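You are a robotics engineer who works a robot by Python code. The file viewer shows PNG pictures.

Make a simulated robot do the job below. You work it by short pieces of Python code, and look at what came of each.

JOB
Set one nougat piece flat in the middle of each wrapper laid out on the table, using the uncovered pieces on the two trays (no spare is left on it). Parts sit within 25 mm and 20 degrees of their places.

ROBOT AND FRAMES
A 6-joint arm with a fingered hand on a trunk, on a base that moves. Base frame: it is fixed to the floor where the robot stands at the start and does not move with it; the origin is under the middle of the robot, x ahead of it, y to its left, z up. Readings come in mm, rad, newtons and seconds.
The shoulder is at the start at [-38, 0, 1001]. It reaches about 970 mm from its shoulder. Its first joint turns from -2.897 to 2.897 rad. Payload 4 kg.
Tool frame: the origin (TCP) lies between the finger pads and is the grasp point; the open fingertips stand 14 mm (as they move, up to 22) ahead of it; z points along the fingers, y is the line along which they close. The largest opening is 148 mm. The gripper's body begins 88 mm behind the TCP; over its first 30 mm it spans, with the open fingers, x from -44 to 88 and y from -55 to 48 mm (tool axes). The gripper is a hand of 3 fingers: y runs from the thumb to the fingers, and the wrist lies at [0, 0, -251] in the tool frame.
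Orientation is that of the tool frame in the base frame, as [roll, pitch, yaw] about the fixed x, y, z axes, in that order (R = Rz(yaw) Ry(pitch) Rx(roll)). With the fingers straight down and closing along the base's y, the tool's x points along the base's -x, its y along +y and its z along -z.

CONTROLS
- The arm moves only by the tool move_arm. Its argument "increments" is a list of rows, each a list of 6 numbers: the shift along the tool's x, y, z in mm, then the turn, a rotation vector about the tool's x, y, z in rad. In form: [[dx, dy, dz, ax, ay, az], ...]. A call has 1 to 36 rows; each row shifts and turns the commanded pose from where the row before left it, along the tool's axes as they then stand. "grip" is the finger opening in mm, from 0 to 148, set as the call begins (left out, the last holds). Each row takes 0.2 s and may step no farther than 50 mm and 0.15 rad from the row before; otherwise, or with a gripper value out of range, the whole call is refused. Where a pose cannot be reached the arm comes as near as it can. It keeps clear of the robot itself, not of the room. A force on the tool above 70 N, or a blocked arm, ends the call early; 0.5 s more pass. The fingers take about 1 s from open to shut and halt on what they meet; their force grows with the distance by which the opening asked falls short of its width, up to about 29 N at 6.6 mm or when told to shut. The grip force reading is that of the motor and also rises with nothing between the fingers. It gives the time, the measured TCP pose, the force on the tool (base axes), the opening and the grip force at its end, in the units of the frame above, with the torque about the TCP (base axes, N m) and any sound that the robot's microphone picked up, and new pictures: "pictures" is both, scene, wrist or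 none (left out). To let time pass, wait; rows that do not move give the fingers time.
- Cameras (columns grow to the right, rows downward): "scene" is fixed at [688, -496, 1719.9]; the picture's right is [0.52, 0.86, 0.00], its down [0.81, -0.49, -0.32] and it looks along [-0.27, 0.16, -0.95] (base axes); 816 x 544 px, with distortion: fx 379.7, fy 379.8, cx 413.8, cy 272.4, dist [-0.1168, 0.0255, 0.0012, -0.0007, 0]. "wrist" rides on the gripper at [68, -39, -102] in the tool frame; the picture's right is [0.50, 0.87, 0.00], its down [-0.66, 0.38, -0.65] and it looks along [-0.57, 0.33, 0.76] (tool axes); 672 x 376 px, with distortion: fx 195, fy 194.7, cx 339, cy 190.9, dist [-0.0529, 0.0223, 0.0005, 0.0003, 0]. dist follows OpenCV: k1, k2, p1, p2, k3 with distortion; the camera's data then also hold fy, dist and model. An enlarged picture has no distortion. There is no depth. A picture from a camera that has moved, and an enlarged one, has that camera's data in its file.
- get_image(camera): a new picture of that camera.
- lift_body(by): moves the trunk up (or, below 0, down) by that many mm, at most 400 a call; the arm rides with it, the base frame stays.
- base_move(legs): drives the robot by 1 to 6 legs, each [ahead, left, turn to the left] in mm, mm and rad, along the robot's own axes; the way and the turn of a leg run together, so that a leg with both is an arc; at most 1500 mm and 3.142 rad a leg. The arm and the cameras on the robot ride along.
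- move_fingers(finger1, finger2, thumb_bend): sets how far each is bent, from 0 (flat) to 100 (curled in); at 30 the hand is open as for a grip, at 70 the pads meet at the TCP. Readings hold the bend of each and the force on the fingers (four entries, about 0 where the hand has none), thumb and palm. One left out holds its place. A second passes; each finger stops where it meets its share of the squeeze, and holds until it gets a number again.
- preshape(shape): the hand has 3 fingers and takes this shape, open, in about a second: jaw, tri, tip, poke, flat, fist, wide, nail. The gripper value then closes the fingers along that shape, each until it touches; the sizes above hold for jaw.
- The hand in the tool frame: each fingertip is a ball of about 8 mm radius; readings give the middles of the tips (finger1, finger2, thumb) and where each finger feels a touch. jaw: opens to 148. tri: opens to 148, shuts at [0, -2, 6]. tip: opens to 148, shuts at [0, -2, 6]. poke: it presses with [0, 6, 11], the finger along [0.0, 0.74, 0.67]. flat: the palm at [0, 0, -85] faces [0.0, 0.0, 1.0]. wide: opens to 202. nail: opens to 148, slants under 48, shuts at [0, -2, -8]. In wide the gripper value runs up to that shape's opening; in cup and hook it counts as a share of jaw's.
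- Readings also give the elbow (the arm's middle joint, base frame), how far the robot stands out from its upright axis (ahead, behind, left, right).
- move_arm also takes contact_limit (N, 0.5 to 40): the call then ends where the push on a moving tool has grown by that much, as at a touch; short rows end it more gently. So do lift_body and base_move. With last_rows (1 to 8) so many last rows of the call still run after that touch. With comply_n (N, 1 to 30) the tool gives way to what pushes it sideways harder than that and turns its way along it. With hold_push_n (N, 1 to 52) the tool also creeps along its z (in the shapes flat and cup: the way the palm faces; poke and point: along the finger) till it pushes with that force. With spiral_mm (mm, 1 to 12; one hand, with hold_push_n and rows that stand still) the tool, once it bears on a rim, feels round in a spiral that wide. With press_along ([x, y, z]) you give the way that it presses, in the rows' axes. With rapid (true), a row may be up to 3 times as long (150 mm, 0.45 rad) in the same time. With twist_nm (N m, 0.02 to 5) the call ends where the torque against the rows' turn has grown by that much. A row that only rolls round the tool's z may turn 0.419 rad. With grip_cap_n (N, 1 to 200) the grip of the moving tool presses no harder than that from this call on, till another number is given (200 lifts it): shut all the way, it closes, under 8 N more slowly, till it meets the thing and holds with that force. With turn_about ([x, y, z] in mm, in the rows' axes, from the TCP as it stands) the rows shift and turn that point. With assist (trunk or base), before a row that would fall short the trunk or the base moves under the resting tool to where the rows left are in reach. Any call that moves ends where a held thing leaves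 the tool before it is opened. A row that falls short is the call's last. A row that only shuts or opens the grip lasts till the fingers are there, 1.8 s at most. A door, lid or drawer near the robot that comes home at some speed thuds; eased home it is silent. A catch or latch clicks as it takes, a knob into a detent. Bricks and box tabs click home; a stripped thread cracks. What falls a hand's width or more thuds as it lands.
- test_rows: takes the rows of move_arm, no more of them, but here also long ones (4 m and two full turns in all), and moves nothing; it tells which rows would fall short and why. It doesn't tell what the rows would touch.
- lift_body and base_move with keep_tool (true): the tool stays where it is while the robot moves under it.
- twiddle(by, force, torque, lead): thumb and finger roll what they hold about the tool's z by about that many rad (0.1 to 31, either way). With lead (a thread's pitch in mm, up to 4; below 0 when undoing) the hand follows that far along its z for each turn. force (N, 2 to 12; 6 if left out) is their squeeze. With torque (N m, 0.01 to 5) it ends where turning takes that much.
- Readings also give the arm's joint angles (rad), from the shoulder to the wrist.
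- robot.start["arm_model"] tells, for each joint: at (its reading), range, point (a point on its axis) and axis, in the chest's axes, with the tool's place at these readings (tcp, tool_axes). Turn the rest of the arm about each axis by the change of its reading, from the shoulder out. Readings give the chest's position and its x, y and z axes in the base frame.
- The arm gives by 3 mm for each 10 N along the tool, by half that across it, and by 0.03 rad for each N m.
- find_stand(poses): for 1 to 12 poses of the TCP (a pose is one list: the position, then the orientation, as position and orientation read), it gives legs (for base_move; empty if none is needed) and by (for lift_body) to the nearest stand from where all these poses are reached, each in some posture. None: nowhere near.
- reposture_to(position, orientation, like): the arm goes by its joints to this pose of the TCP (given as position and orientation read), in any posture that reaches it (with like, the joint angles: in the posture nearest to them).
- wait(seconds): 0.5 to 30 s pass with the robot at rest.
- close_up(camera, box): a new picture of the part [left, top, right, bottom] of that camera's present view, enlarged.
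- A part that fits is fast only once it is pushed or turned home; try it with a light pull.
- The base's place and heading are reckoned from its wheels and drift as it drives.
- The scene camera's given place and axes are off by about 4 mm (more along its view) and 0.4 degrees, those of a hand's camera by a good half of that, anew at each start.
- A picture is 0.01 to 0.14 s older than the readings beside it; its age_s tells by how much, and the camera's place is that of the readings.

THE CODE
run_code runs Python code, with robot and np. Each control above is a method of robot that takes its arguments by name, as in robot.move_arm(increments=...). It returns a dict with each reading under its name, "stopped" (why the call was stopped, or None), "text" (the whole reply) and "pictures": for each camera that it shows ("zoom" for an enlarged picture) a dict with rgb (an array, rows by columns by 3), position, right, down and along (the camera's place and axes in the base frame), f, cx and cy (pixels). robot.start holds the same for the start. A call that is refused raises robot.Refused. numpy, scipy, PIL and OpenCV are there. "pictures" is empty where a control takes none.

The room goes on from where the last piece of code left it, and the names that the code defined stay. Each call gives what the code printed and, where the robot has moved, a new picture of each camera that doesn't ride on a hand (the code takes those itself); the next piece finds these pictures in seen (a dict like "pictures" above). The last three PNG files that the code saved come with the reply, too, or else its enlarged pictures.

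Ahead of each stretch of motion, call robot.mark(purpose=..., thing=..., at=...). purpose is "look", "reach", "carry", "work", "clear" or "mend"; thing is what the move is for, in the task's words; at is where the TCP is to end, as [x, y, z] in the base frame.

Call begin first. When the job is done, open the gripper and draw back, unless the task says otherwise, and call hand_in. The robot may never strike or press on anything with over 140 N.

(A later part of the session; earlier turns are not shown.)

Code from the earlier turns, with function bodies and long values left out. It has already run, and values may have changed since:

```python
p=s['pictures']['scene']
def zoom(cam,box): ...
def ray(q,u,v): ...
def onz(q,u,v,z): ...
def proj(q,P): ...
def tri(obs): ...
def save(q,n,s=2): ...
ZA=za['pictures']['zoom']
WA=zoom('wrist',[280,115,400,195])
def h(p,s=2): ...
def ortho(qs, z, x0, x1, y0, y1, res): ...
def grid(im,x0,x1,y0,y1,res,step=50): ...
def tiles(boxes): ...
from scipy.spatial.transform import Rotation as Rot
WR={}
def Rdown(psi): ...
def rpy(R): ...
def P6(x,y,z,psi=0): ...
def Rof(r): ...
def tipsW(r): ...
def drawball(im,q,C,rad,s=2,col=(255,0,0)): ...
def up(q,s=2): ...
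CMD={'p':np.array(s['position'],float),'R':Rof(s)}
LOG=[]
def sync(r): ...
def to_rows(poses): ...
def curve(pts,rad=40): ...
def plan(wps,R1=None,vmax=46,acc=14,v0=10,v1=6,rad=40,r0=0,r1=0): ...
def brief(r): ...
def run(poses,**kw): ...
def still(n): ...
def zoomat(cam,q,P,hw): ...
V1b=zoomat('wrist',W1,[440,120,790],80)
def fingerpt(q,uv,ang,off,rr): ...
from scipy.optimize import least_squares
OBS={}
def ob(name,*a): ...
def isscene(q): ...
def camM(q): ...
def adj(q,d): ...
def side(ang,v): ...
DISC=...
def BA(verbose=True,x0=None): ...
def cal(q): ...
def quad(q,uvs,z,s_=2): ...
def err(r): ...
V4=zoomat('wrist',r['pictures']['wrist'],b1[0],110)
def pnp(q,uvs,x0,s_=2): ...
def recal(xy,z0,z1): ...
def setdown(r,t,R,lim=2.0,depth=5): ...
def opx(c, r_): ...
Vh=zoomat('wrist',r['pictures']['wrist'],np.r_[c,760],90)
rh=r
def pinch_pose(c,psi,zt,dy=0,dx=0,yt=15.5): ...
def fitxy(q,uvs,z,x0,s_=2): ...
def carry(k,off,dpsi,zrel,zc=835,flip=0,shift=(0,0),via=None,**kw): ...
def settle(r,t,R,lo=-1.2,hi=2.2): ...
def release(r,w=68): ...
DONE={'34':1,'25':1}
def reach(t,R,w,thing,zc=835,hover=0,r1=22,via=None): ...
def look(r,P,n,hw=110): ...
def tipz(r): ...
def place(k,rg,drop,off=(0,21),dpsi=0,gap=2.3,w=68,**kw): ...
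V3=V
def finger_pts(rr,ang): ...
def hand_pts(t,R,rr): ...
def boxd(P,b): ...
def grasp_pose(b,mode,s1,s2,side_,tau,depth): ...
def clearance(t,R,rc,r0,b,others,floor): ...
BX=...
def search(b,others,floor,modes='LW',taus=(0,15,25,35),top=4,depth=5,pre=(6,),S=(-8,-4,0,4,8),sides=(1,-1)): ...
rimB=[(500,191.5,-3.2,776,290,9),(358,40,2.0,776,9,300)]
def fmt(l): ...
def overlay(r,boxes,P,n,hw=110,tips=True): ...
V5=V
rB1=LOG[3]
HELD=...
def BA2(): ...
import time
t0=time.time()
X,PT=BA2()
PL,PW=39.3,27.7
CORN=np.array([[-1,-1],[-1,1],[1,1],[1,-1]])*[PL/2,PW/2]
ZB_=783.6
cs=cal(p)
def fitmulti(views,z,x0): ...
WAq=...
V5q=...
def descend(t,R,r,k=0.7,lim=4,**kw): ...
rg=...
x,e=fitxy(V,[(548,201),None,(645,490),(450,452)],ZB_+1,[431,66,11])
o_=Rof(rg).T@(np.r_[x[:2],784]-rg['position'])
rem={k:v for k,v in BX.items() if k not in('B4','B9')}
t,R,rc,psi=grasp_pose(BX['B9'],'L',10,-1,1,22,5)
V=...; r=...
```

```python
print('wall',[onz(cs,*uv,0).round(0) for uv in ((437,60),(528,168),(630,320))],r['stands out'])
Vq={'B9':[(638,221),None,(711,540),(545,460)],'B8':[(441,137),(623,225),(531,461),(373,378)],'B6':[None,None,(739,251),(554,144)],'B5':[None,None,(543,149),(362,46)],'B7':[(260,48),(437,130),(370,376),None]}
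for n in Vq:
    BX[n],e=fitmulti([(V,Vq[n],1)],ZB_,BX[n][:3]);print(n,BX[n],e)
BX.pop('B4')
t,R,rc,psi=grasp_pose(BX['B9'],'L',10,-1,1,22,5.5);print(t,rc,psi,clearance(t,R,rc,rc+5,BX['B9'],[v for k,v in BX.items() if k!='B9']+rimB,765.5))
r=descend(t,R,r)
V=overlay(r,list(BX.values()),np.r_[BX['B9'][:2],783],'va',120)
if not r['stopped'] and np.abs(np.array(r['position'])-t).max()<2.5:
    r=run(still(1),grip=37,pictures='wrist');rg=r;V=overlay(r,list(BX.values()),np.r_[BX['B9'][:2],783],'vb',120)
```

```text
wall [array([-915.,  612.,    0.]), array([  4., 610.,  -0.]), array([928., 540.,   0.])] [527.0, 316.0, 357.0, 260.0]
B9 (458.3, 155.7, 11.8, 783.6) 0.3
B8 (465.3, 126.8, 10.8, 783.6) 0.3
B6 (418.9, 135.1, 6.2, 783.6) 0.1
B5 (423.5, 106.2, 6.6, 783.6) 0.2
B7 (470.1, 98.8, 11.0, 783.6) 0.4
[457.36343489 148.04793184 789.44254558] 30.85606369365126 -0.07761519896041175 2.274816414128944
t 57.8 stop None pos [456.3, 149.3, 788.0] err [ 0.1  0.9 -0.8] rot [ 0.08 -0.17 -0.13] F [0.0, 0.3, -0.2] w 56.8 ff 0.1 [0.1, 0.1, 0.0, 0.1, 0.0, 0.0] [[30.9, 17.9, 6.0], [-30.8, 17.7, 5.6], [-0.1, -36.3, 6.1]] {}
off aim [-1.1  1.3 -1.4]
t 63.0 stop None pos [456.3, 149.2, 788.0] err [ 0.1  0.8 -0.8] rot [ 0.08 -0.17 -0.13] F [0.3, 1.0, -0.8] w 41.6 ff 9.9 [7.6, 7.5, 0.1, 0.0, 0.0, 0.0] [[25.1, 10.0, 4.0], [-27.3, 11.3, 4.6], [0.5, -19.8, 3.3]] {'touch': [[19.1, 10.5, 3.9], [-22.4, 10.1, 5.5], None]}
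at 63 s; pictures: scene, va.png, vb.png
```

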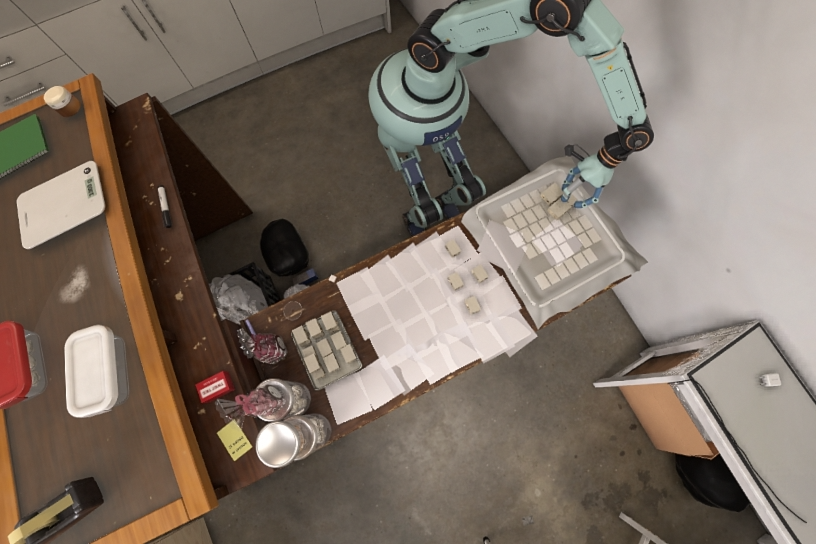

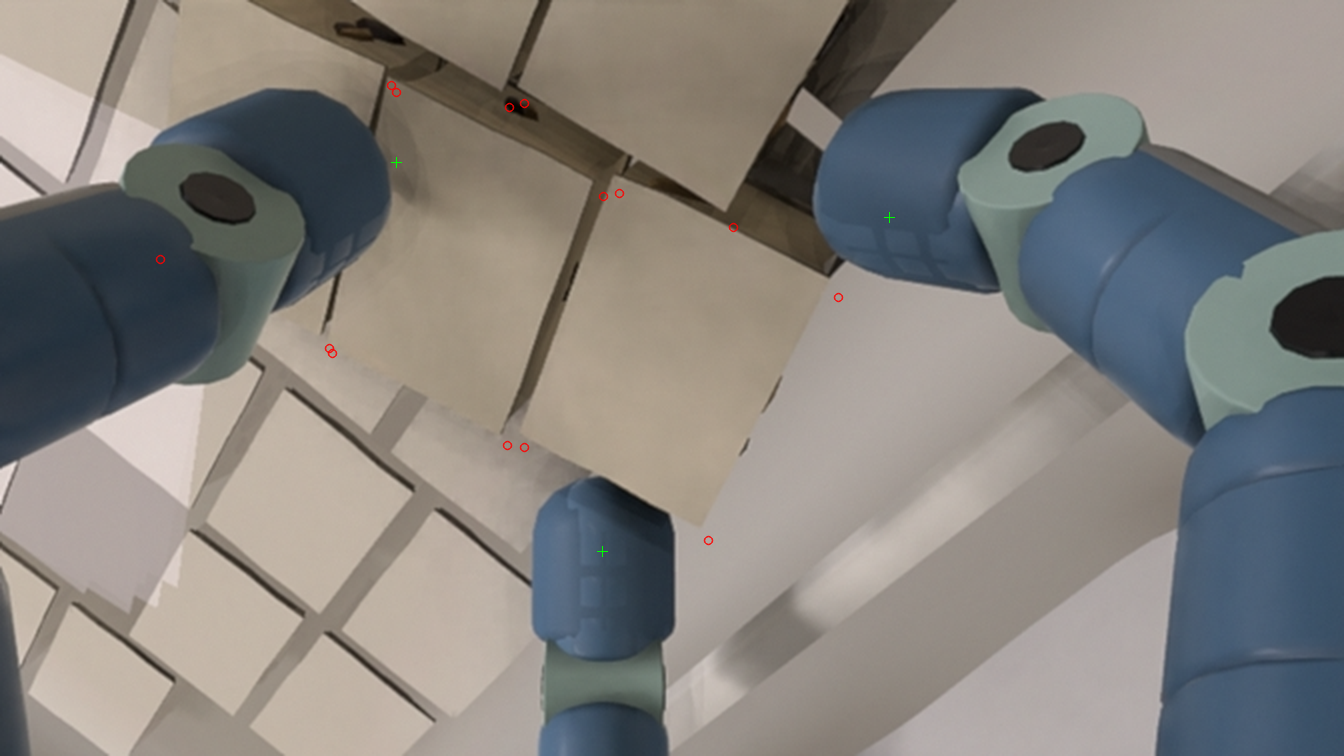

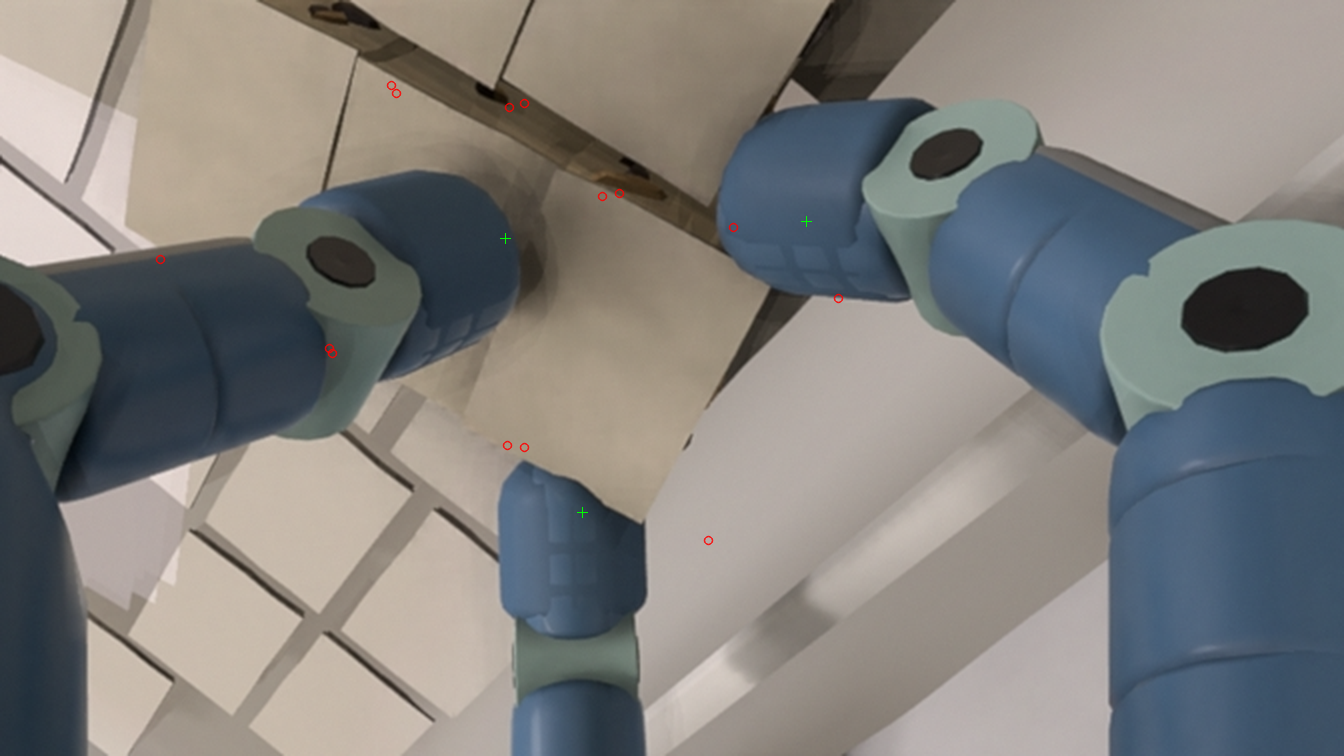

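```python
def fit3(q,items):
    c=cal(q)
    def f(d):
        e=[]
        for b,uvs in items:
            a=np.radians(b[2]);M=np.array([[np.cos(a),-np.sin(a)],[np.sin(a),np.cos(a)]])
            for i,u in enumerate(uvs):
                if u is not None: e.append(proj(c,np.r_[np.array(b[:2])+M@CORN[i],b[3]]+d)-h(u))
        return np.concatenate(e)
    so=least_squares(f,np.zeros(3));return so.x.round(1),abs(so.fun).max().round(1)
print(fit3(V,[(BX['B6'],[None,None,None,(503,78)]),(BX['B5'],[None,None,(497,88),None])]))
x,e=fitxy(V,[(553,172),None,(642,524),(466,428)],ZB_+2,[458,150,14]);print(x,e)
def carry2(k,rg,pc,pa,drop,gap,dy=5,zc=838,flip=0,shift=(0,0),via=None,da=0,**kw):
    """pc, pa: the held piece's centre and yaw at the grasp; the hand keeps its tilt"""
    c,a,_=WR[k];Rg=CMD['R'];dp=a+da-pa+flip;Z=Rot.from_euler('z',dp,degrees=True).as_matrix();R=Z@Rg
    o=np.r_[np.array(pc[:2])-np.array(rg['position'][:2]),0]+Rg@np.array([0,dy,0])*[1,1,0]
    t=np.r_[c+np.array(shift),0]-Z@o;t[2]=rg['position'][2]-drop+gap;zc_=tipz(rg)-drop+gap
    robot.mark(purpose='carry',thing='nougat piece to its wrapper',at=[float(v) for v in t])
    p0=CMD['p'];ps=plan([np.r_[p0[:2],zc]]+(via or [])+[np.r_[t[:2],zc-10],t+[0,0,1.5]],R,rad=35,r0=22,r1=22,v0=6,v1=3,acc=10)
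    r=run(ps,pictures='wrist',**kw);print('aim',t.round(1));return r,zc_
def place2(k,rg,pc,pa,drop=22.2,gap=2.6,w=66,**kw):
    r,zc_=carry2(k,rg,pc,pa,drop,gap,**kw)
    if r['stopped'] or min(r['finger forces'][:2])<.4: print('CHECK');look(r,np.r_[WR[k][0],760],'vb',150);return r
    d=tipz(r)-zc_;print('over',round(d,1))
    if d>2.4 or d<-1.8: r=run([(CMD['p']-[0,0,d-.8],CMD['R'])],pictures='wrist');print('over',round(tipz(r)-zc_,1))
    look(r,np.r_[WR[k][0],760],'va',150)
    r=release(r,w);DONE[k]=1
    global VP
    VP=look(r,np.r_[WR[k][0],760],'vb',150);return r
r=place2('35',rg,x[:2],x[2],gap=3,shift=(0,-2))
BX.pop('B9')
```

```text
(array([ 37.4, -25.3, -85.7]), np.float64(1.9))
[460.5 148.   10.5] 0.4
t 66.1 stop None pos [584.6, -193.9, 770.4] err [ 0.7 -1.3  0.1] rot [ 0.21 -0.18 -0.08] F [0.4, 0.3, -0.8] w 41.5 ff 10.6 [7.5, 7.6, 0.1, 0.0, 0.1, 0.0] [[24.4, 8.1, 3.9], [-27.3, 11.3, 4.6], [0.5, -19.8, 3.3]] {'touch': [[19.5, 10.2, 3.9], [-21.8, 10.8, 5.1], None]}
aim [ 583.9 -192.6  768.8]
over 2.0
t 67.2 stop None pos [584.8, -193.6, 770.7] err [ 0.9 -1.   0.4] rot [ 0.18 -0.29 -0.08] F [-0.7, 0.0, 0.2] w 66.1 ff 0.0 [0.0, 0.0, 0.0, 0.1, 0.0, 0.1] [[36.1, 21.2, 5.3], [-35.0, 20.3, 5.7], [-0.3, -41.0, 6.3]] {}
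at 67 s; pictures: scene, va.png, vb.png
```

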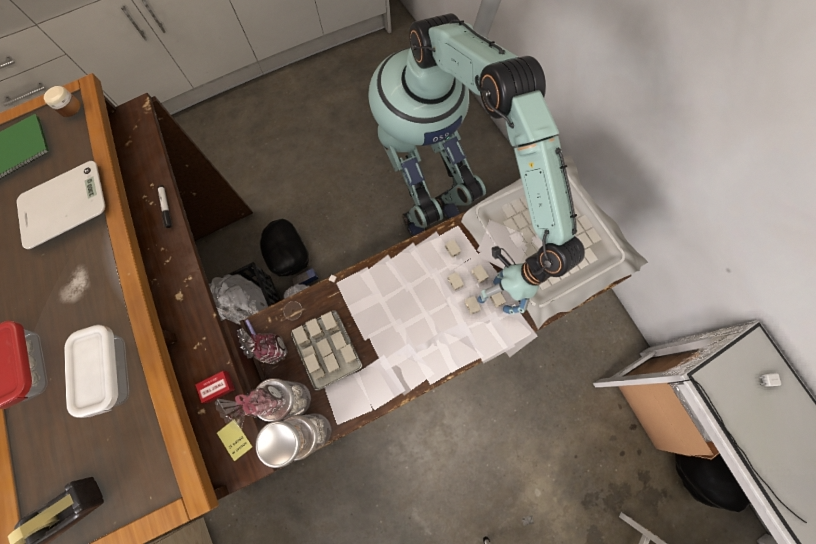

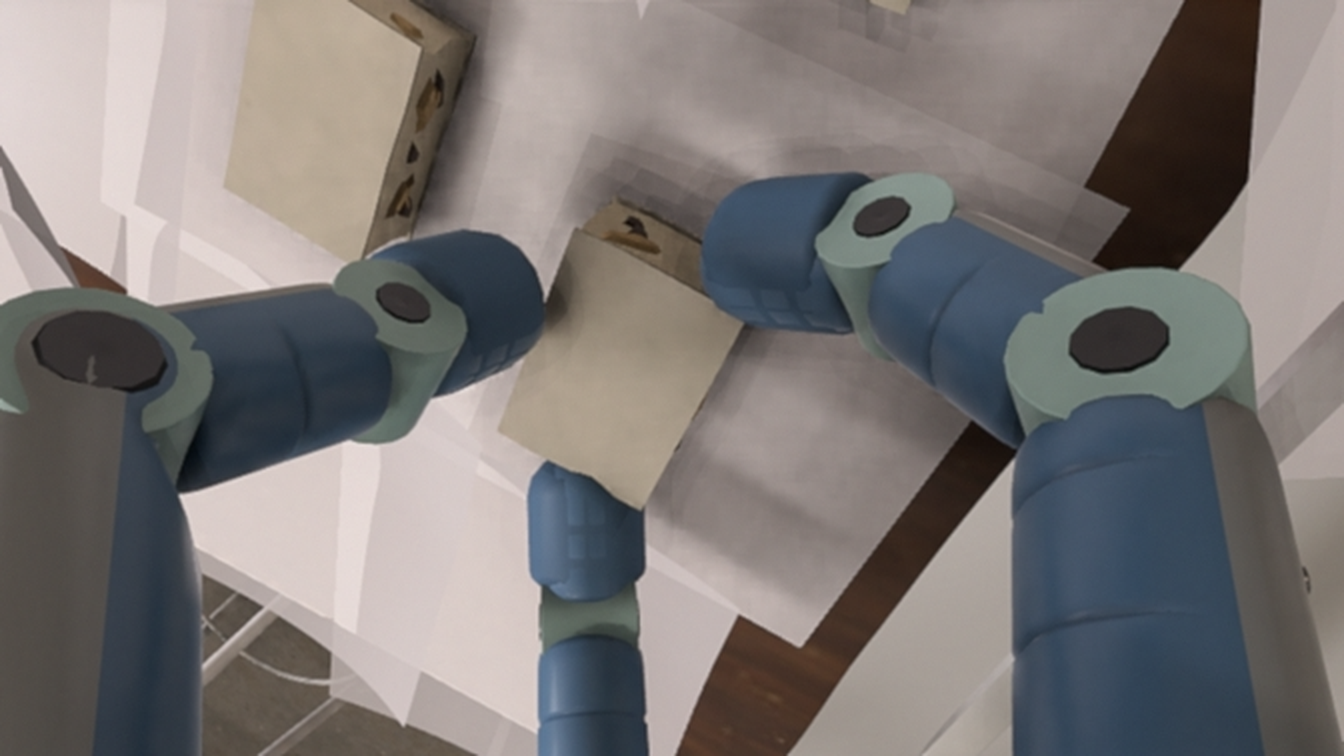

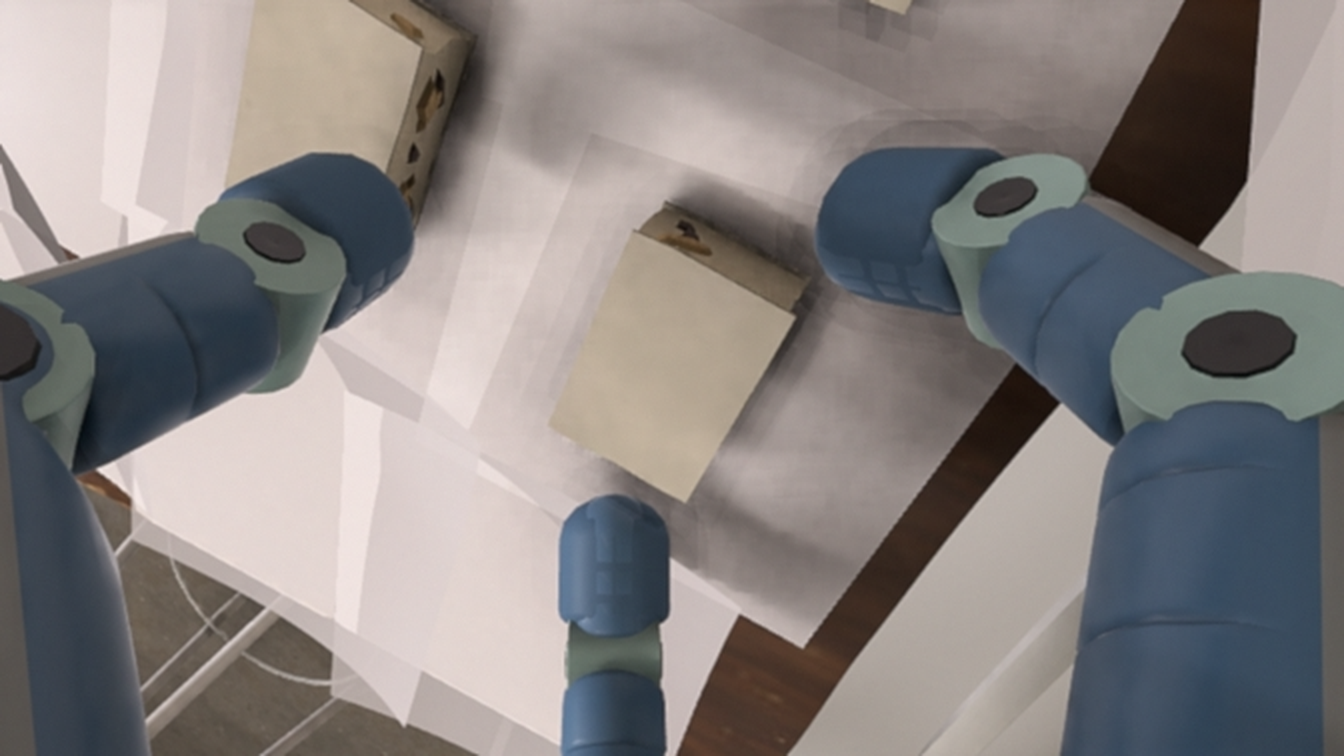

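```python
print(pnp(VP,[(633,230),(796,317),(686,503),(549,424)],[589,-190,761,0,0,0]),WR['35'][:2])
BX['B8']=(466,122,11,ZB_);BX['B7']=(471,94,11,ZB_);BX['B6']=(418.8,133.5,6,ZB_)
t,R,rc,psi=grasp_pose(BX['B6'],'L',-1,8,1,22,5.5);print(t,rc,psi,clearance(t,R,rc,rc+5,BX['B6'],[v for k,v in BX.items() if k!='B6']+rimB,765.5))
r=reach(t,R,58,'nougat piece on the big tray',hover=19,r1=10,zc=842)
V=overlay(r,list(BX.values()),np.r_[np.array(BX['B6'][:2])+[15,-5],783],'va',130)
```

```text
(array([ 588.8, -189.5,  760.2,    1.4,   -1.2,   -5.9]), np.float64(0.2)) (array([ 588.82755868, -188.33994904]), -4.5)
[421.68244356 125.47405922 789.40193472] 30.639244986346107 15.764062990840603 4.216494783756048
t 70.4 stop None pos [421.6, 126.4, 807.3] err [-0.1  0.9 -1.1] rot [-0.12  0.09 -0.2 ] F [-0.2, 0.5, -0.6] w 57.7 ff 0.1 [0.0, 0.0, 0.1, 0.0, 0.1, 0.0] [[32.1, 17.6, 5.2], [-31.7, 18.1, 3.8], [-0.2, -37.3, 6.2]] {}
aim [421.7 125.5 789.4]
at 70 s; pictures: scene, va.png
```

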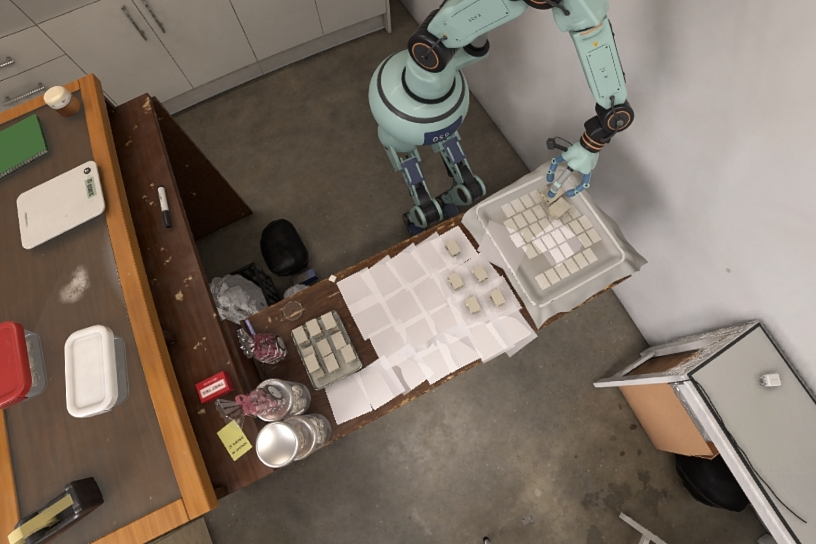

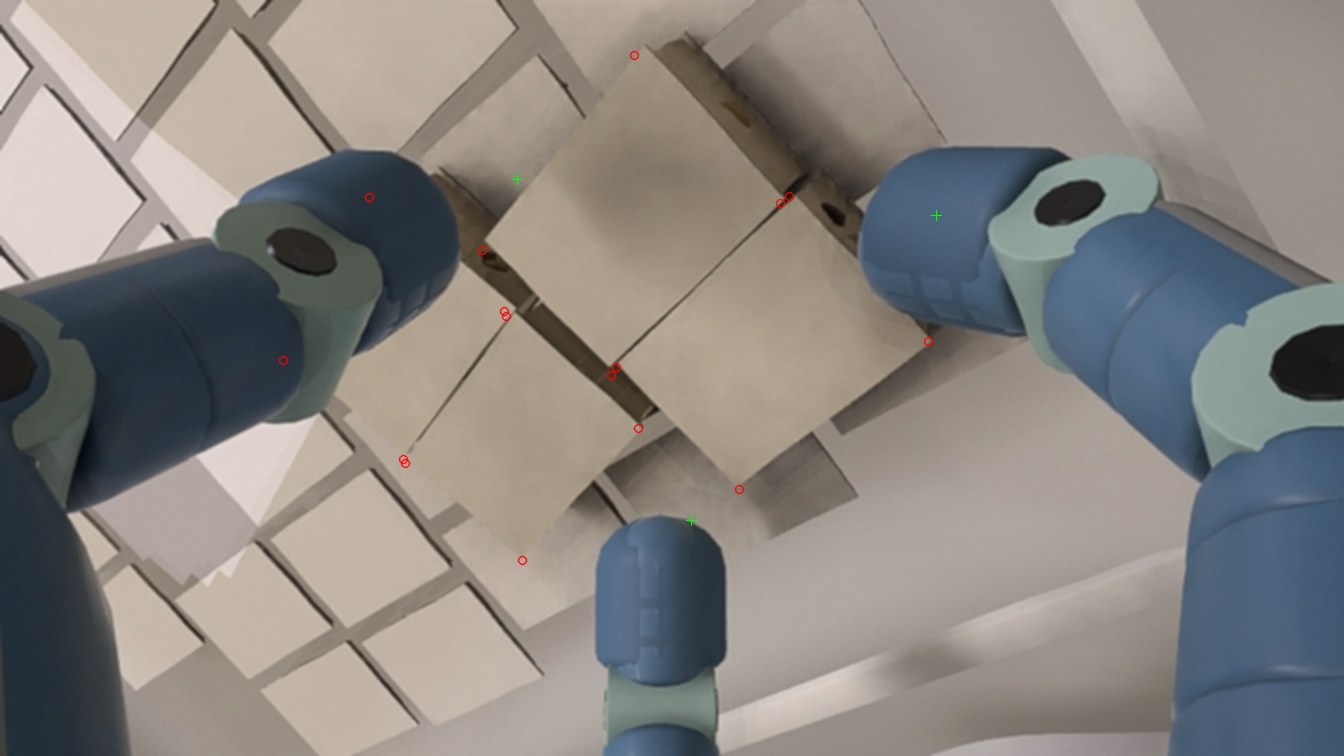

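```python
def upd(V,Vq,z=None,D=None):
    D=BX if D is None else D
    for n in Vq:
        D[n],e=fitmulti([(V,Vq[n],1)],D[n][3] if z is None else z,D[n][:3]);print(n,D[n],e)
upd(V,{'B6':[(792,198),(932,338),(738,484),(612,369)],'B5':[(643,47),(785,197),(610,368),(485,241)],'B8':[(516,311),(643,421),(526,552),(410,453)],'B7':[None,(513,308),(408,453),None]})
def grab(n,D,args,r,extra=(),w=37,floor=765.5,hw=120,bias=(-.8,0,0)):
    global V,rg
    t,R,rc,psi=grasp_pose(D[n],*args);print(t.round(1),round(rc,1),round(psi,1),'clear',clearance(t,R,rc,rc+5,D[n],[v for k,v in D.items() if k!=n]+list(extra),floor).round(1))
    t=t+np.array(bias)
    r=descend(t,R,r)
    V=overlay(r,[D[n]]+list(D.values()),np.r_[D[n][:2],D[n][3]],'va',hw)
    if not r['stopped'] and np.abs(np.array(r['position'])-t).max()<2.6:
        r=run(still(1),grip=w,pictures='wrist');rg=r;V=overlay(r,[D[n]]+list(D.values()),np.r_[D[n][:2],D[n][3]],'vb',hw)
    return r
r=grab('B6',BX,('L',0,7,1,22,5.5),r,rimB)
```

```text
B6 (418.7, 133.4, 5.9, 783.6) 0.9
B5 (422.3, 105.7, 5.4, 783.6) 0.2
B8 (463.9, 121.6, 10.2, 783.6) 0.6
B7 (468.9, 94.1, 10.0, 783.6) 0.2
[421.1 125.3 789.4] 30.5 13.5 clear 3.3
t 71.8 stop None pos [419.1, 125.1, 788.4] err [-1.3  0.4 -1.7] rot [-0.07  0.16 -0.14] F [0.1, -0.2, -0.3] w 57.7 ff 0.2 [0.0, 0.0, 0.1, 0.0, 0.0, 0.1] [[32.1, 17.6, 5.2], [-31.7, 18.1, 3.8], [-0.2, -37.3, 6.2]] {}
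off aim [-1.2 -0.2 -1. ]
t 73.2 stop None pos [419.0, 125.2, 788.5] err [-1.4  0.5 -1.6] rot [-0.07  0.16 -0.14] F [0.0, 0.4, 0.3] w 40.7 ff 10.5 [8.5, 8.7, 0.1, 0.0, 0.1, 0.0] [[26.6, 10.0, 4.9], [-25.2, 8.1, 4.5], [0.1, -20.5, 1.3]] {'touch': [[21.6, 9.2, 4.5], [-18.7, 9.3, 4.7], None]}
at 73 s; pictures: scene, va.png, vb.png
```

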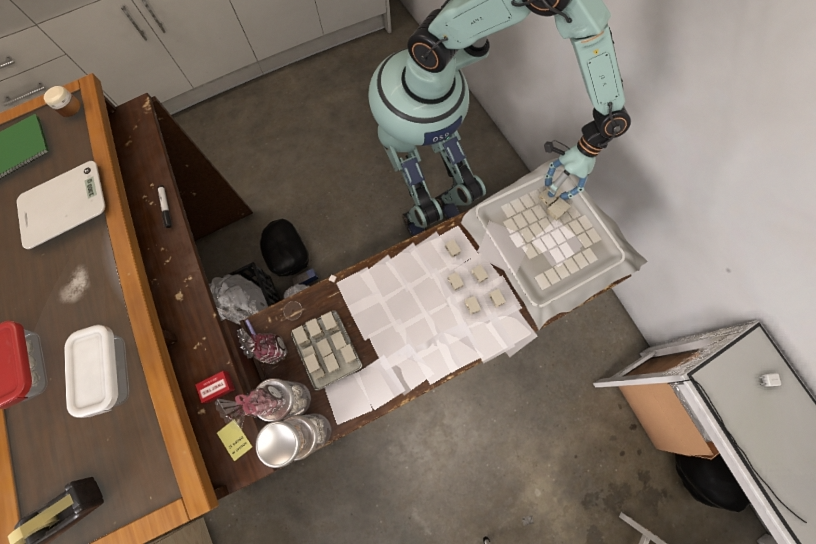

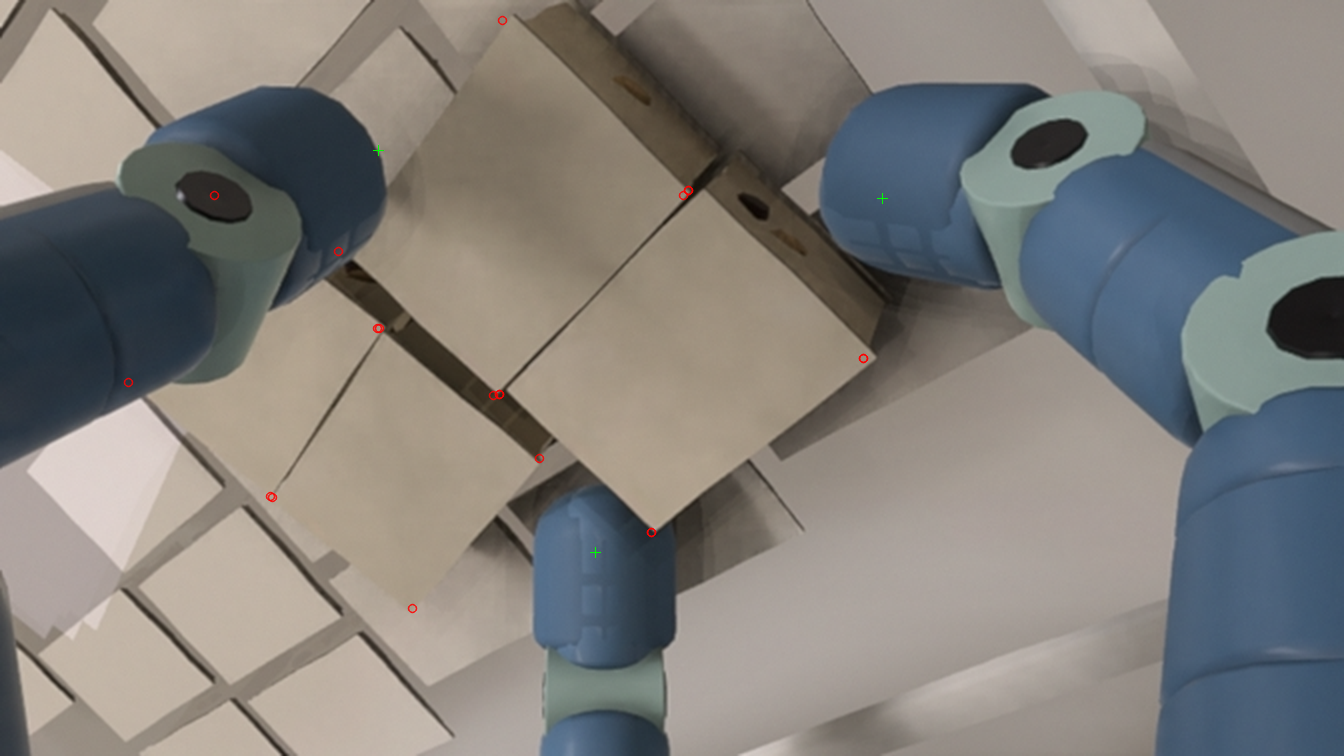

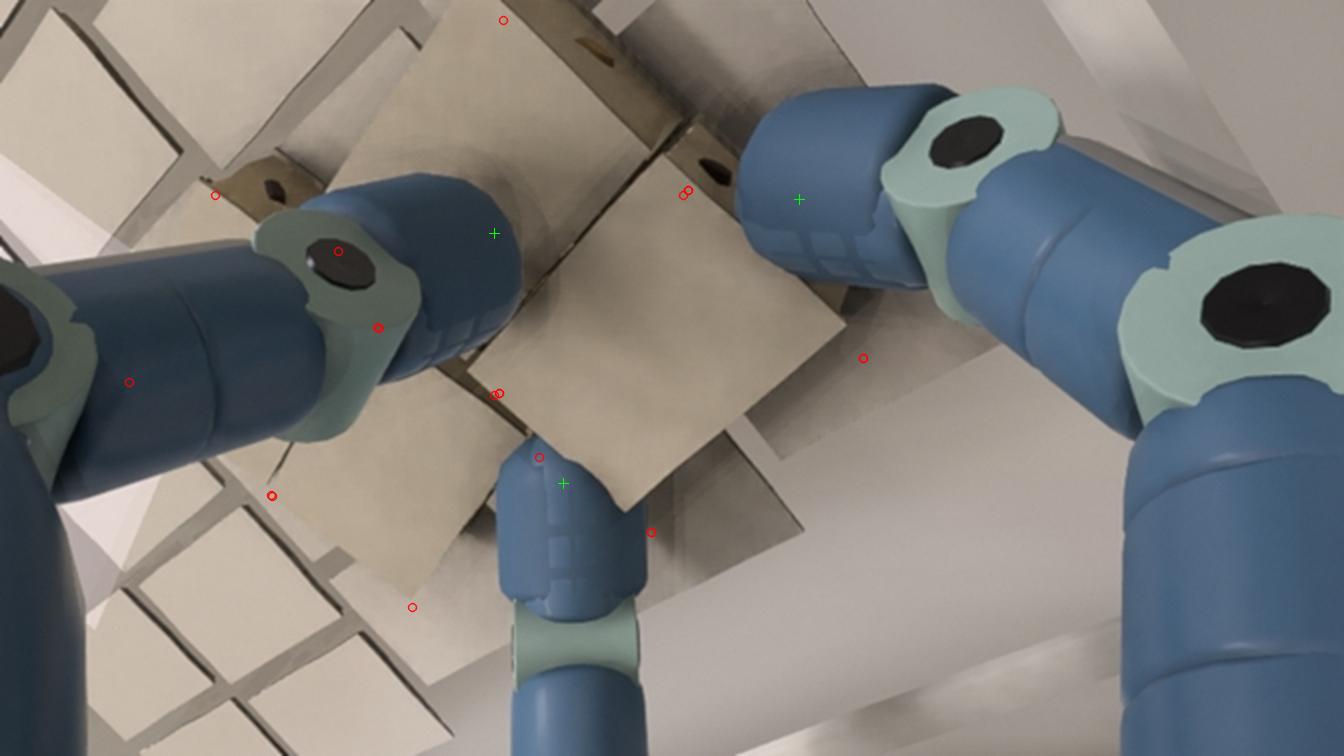

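```python
x,e=fitxy(V,[(662,155),(847,324),(626,512),(467,368)],ZB_+2.5,[418,128,6]);print(x,e)
upd(V,{'B8':[None,(526,437),(410,598),(267,487)]})
BX.pop('B6');BX['B5']=(421.5,99.5,5,ZB_);BX['B7']=(469,92.5,9,ZB_)
r=place2('14',rg,x[:2],x[2],gap=2.3)
if '14' in DONE:
    t,R,rc,psi=grasp_pose(BX['B8'],'L',7,0,1,22,5.5)
    r=reach(t,R,58,'nougat piece on the big tray',hover=19,r1=10,zc=842)
    V=overlay(r,[BX['B8']]+list(BX.values()),np.r_[np.array(BX['B8'][:2])+[-8,-8],783],'va',130)
```

```text
[417.3 128.3   5.9] 0.8
B8 (463.3, 119.3, 12.3, 783.6) 0.3
t 76.5 stop None pos [396.3, -275.3, 768.0] err [-2.7 -0.8 -2.1] rot [ 0.23 -0.13 -0.24] F [0.6, 0.8, -0.2] w 40.3 ff 10.0 [8.4, 8.3, 0.0, 0.0, 0.0, 0.1] [[26.6, 10.0, 4.9], [-25.2, 8.1, 4.5], [0.1, -20.5, 1.3]] {'touch': [[20.9, 8.8, 4.2], [-19.3, 8.8, 4.9], None]}
aim [ 399.  -274.5  768.6]
over -0.6
t 77.8 stop None pos [396.3, -275.4, 768.0] err [-2.7 -0.9 -2.1] rot [ 0.24 -0.18 -0.24] F [-0.1, -0.4, -0.5] w 66.4 ff 0.1 [0.0, 0.0, 0.0, 0.0, 0.0, 0.0] [[35.8, 21.1, 6.6], [-35.9, 20.5, 6.0], [-0.1, -41.7, 5.6]] {}
t 81.1 stop None pos [465.1, 109.8, 805.9] err [ 1.6 -1.1 -2.5] rot [-0.01 -0.29 -0.  ] F [-0.6, 0.8, 0.2] w 58.0 ff 0.1 [0.0, 0.1, 0.0, 0.0, 0.0, 0.0] [[32.0, 18.0, 5.0], [-31.9, 18.3, 6.2], [-0.3, -37.6, 7.2]] {}
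aim [463.5 110.9 789.4]
at 81 s; pictures: scene, vb.png, va.png
```

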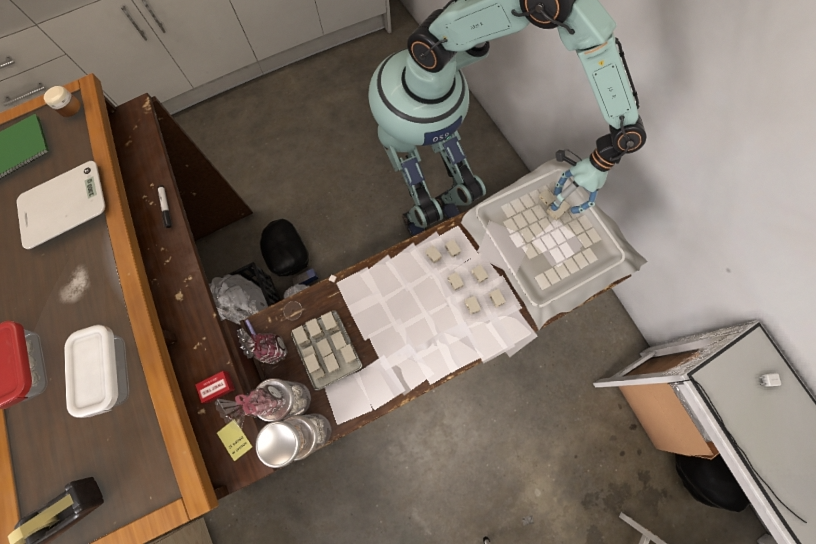

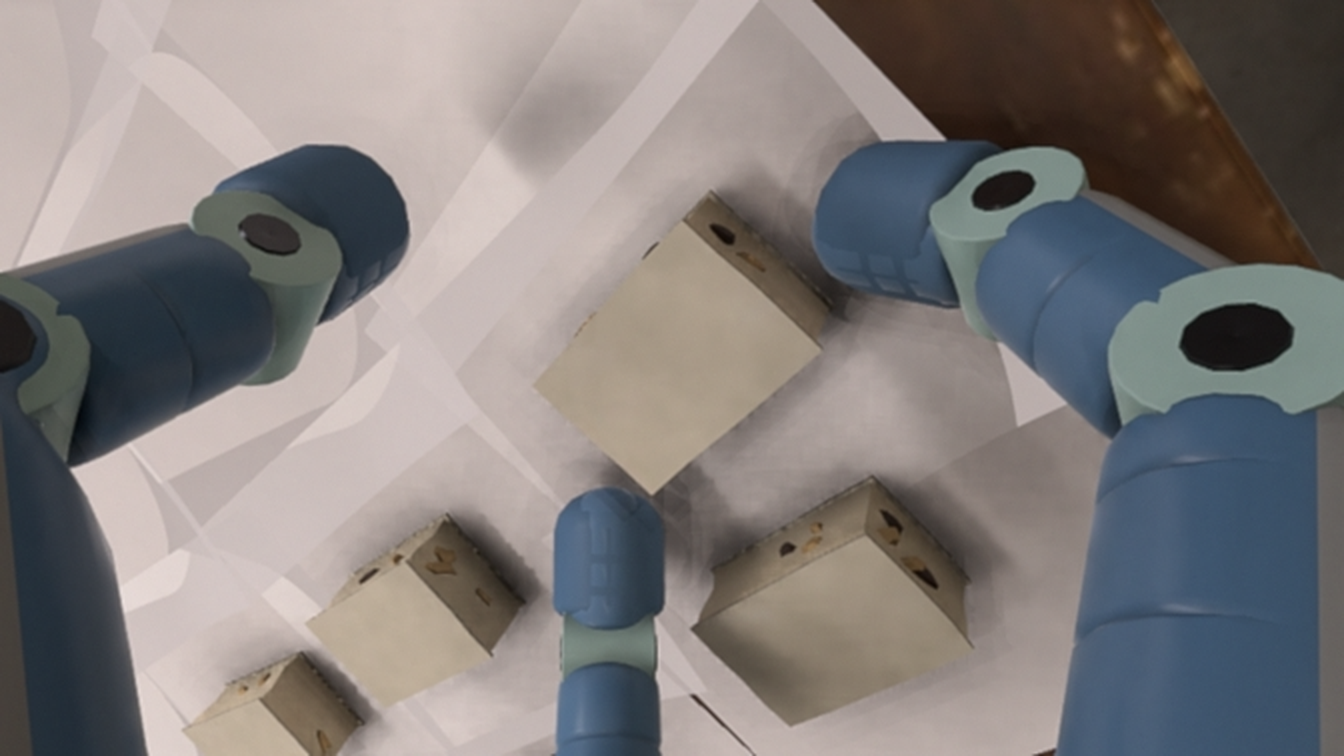

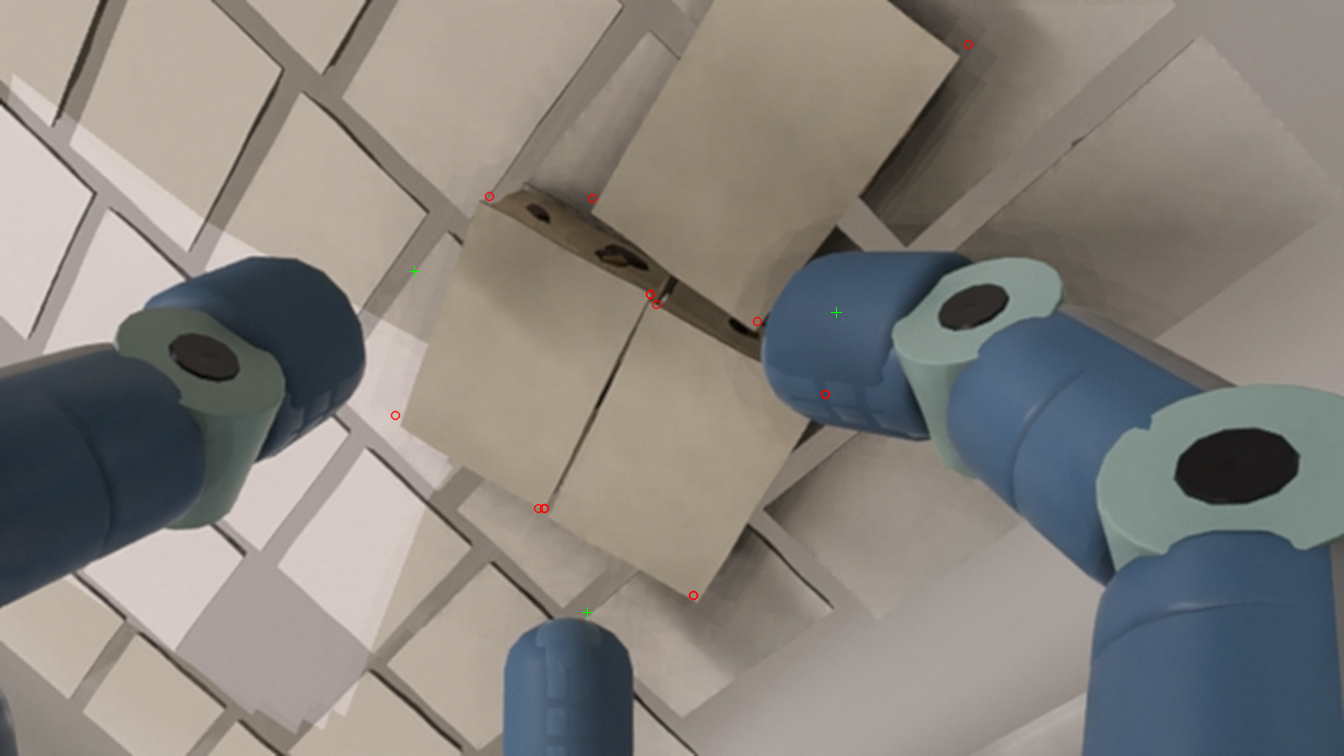

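```python
upd(V,{'B8':[(657,305),None,(697,602),(546,514)],'B7':[(479,201),(651,298),(544,513),(401,424)],'B5':[None,(959,56),(756,333),(591,211)]})
r=grab('B8',BX,('L',8.5,0,1,22,5.5),r,rimB,bias=(-.5,0,0))
```

```text
B8 (463.8, 120.7, 11.7, 783.6) 0.2
B7 (469.5, 92.8, 12.2, 783.6) 0.5
B5 (423.0, 100.1, 5.9, 783.6) 0.2
[463.5 112.9 789.4] 30.6 2.5 clear 0.8
t 82.2 stop None pos [461.8, 113.2, 789.0] err [-0.  -0.5 -2.1] rot [-0.02 -0.46 -0.09] F [0.3, 0.3, 0.1] w 58.0 ff 0.0 [0.0, 0.0, 0.1, 0.1, 0.0, 0.1] [[32.0, 18.0, 5.0], [-31.9, 18.3, 6.2], [-0.3, -37.6, 7.2]] {}
off aim [-1.2  0.3 -0.4]
t 83.5 stop None pos [461.8, 113.1, 789.1] err [-0.  -0.6 -2. ] rot [-0.02 -0.46 -0.09] F [0.6, 0.0, -0.3] w 39.9 ff 9.9 [7.9, 7.9, 0.0, 0.1, 0.0, 0.0] [[26.3, 11.3, 4.5], [-25.1, 8.1, 4.9], [0.0, -18.2, 2.3]] {'touch': [[22.5, 11.0, 3.8], [-19.4, 8.3, 5.4], None]}
at 84 s; pictures: scene, va.png, vb.png
```

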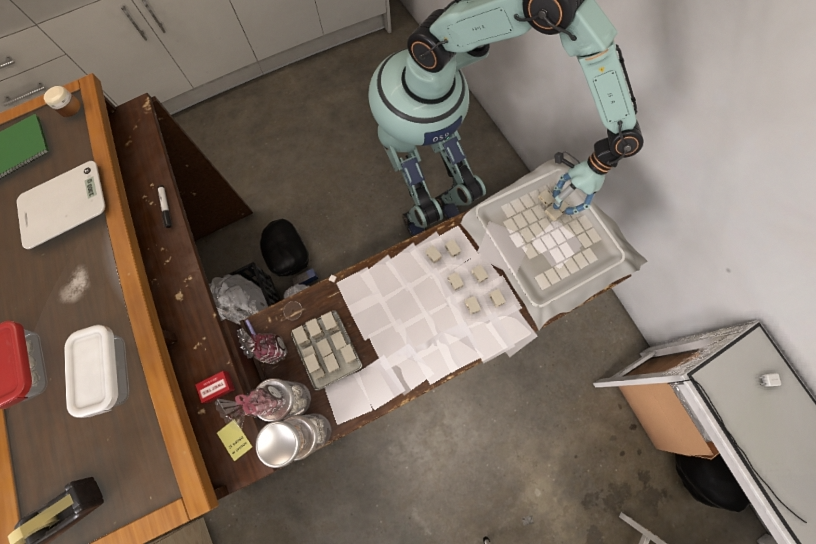

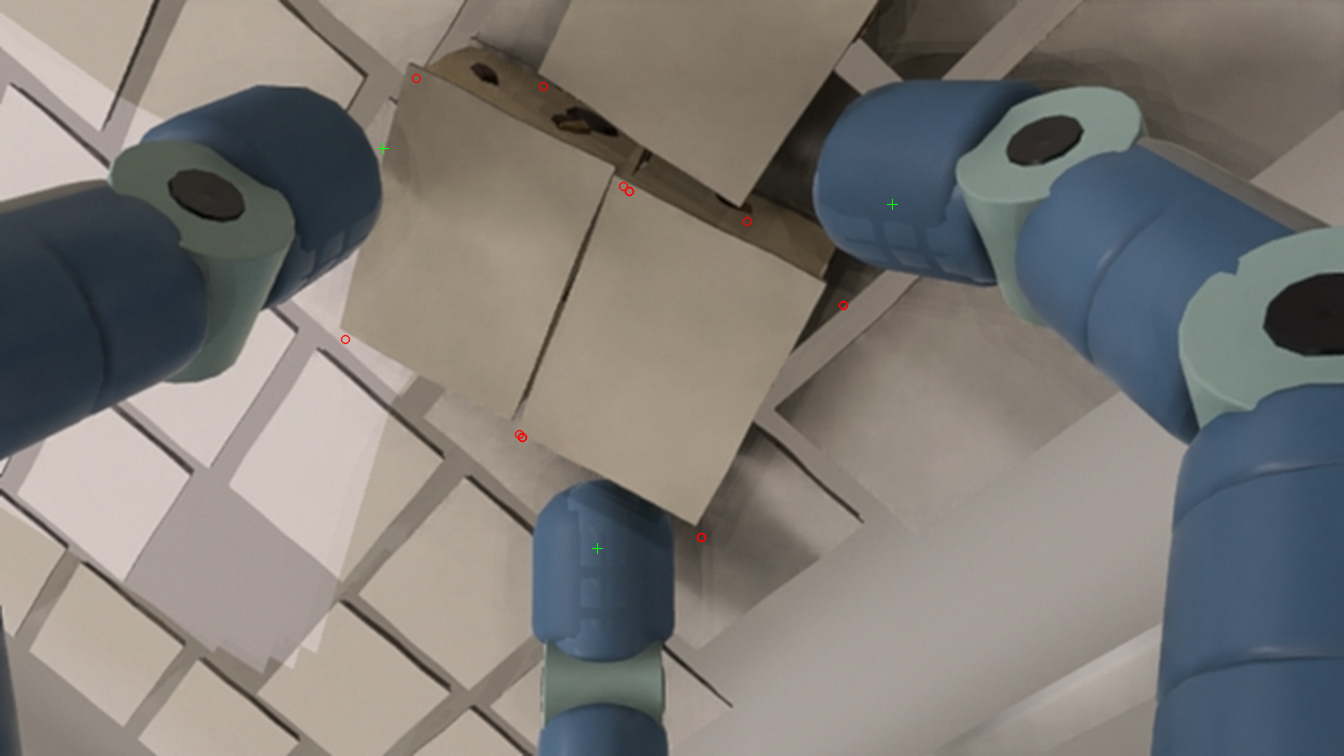

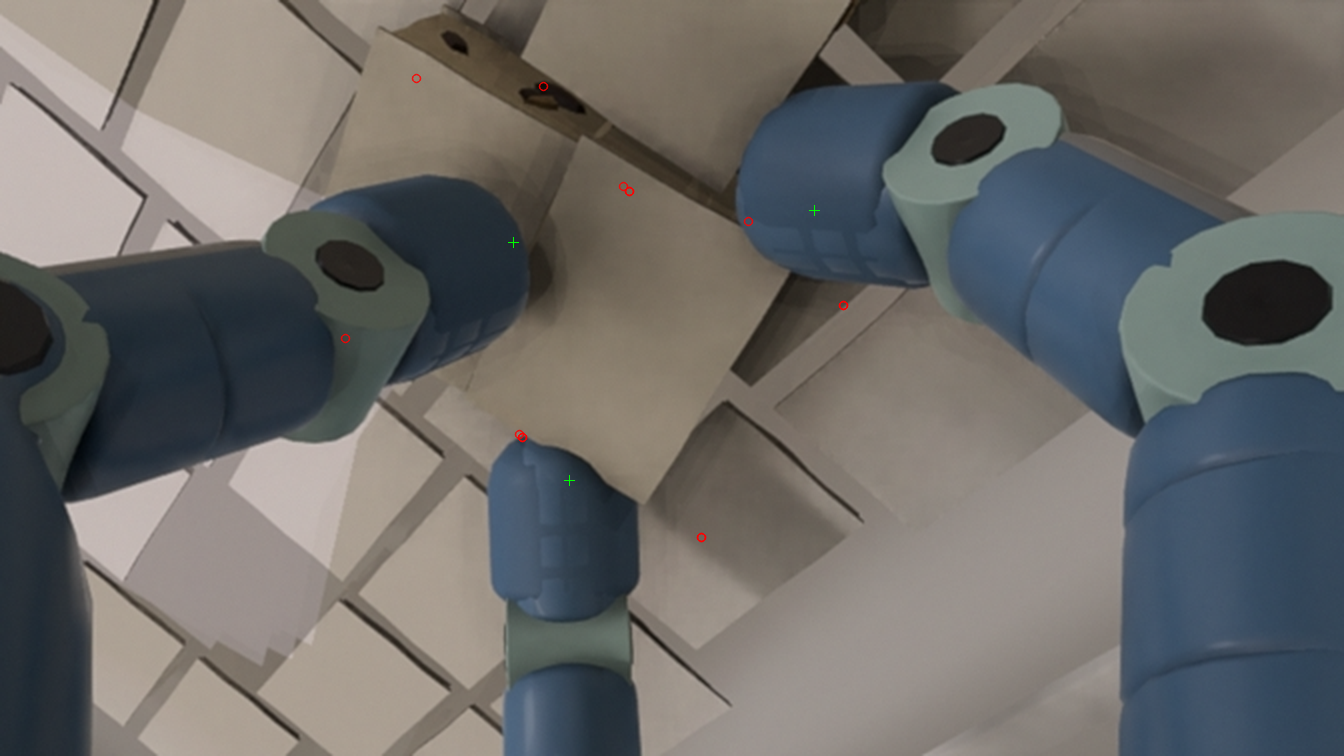

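```python
x,e=fitxy(V,[(582,136),None,(646,503),(467,389)],ZB_+2.5,[463,115,9]);print(x,e)
upd(V,{'B7':[(379,28),(578,140),None,None],'B5':[None,None,(722,191),(521,57)]})
BX.pop('B8')
r=place2('23',rg,x[:2],x[2],gap=2.3)
if '23' in DONE:
    t,R,rc,psi=grasp_pose(BX['B5'],'L',0,7,1,22,5.5)
    r=reach(t,R,58,'nougat piece on the big tray',hover=19,r1=10,zc=842)
    V=overlay(r,[BX['B5']]+list(BX.values()),np.r_[np.array(BX['B5'][:2])+[15,-5],783],'va',130)
```

```text
[462.  112.3   8.6] 0.4
B7 (468.1, 85.2, 10.2, 783.6) 0.4
B5 (422.0, 96.1, 5.6, 783.6) 0.3
t 87.3 stop None pos [480.6, -330.8, 769.4] err [-1.9  1.1 -1.3] rot [ 0.21 -0.37  0.23] F [0.2, 0.5, -0.6] w 39.9 ff 10.2 [7.8, 7.8, 0.0, 0.1, 0.0, 0.1] [[26.3, 11.3, 4.5], [-25.1, 8.1, 4.9], [0.0, -18.2, 2.3]] {'touch': [[22.0, 11.2, 4.4], [-20.1, 8.3, 5.5], None]}
aim [ 482.5 -331.9  769.2]
over 0.2
t 88.2 stop None pos [480.6, -330.9, 769.5] err [-1.9  1.  -1.2] rot [ 0.16 -0.31  0.06] F [0.4, -0.4, -0.8] w 66.2 ff 0.0 [0.0, 0.0, 0.0, 0.1, 0.0, 0.0] [[35.6, 20.5, 5.9], [-36.4, 21.1, 6.2], [-0.7, -42.4, 6.8]] {}
t 91.5 stop None pos [423.7, 88.1, 807.8] err [-0.7  0.1 -0.6] rot [ 0.1  -0.33 -0.36] F [0.5, 0.1, -1.1] w 56.5 ff 0.1 [0.1, 0.1, 0.0, 0.0, 0.1, 0.1] [[32.3, 17.5, 6.0], [-31.1, 17.9, 6.3], [-0.1, -36.7, 6.0]] {}
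aim [424.4  88.  789.4]
at 92 s; pictures: scene, vb.png, va.png
```

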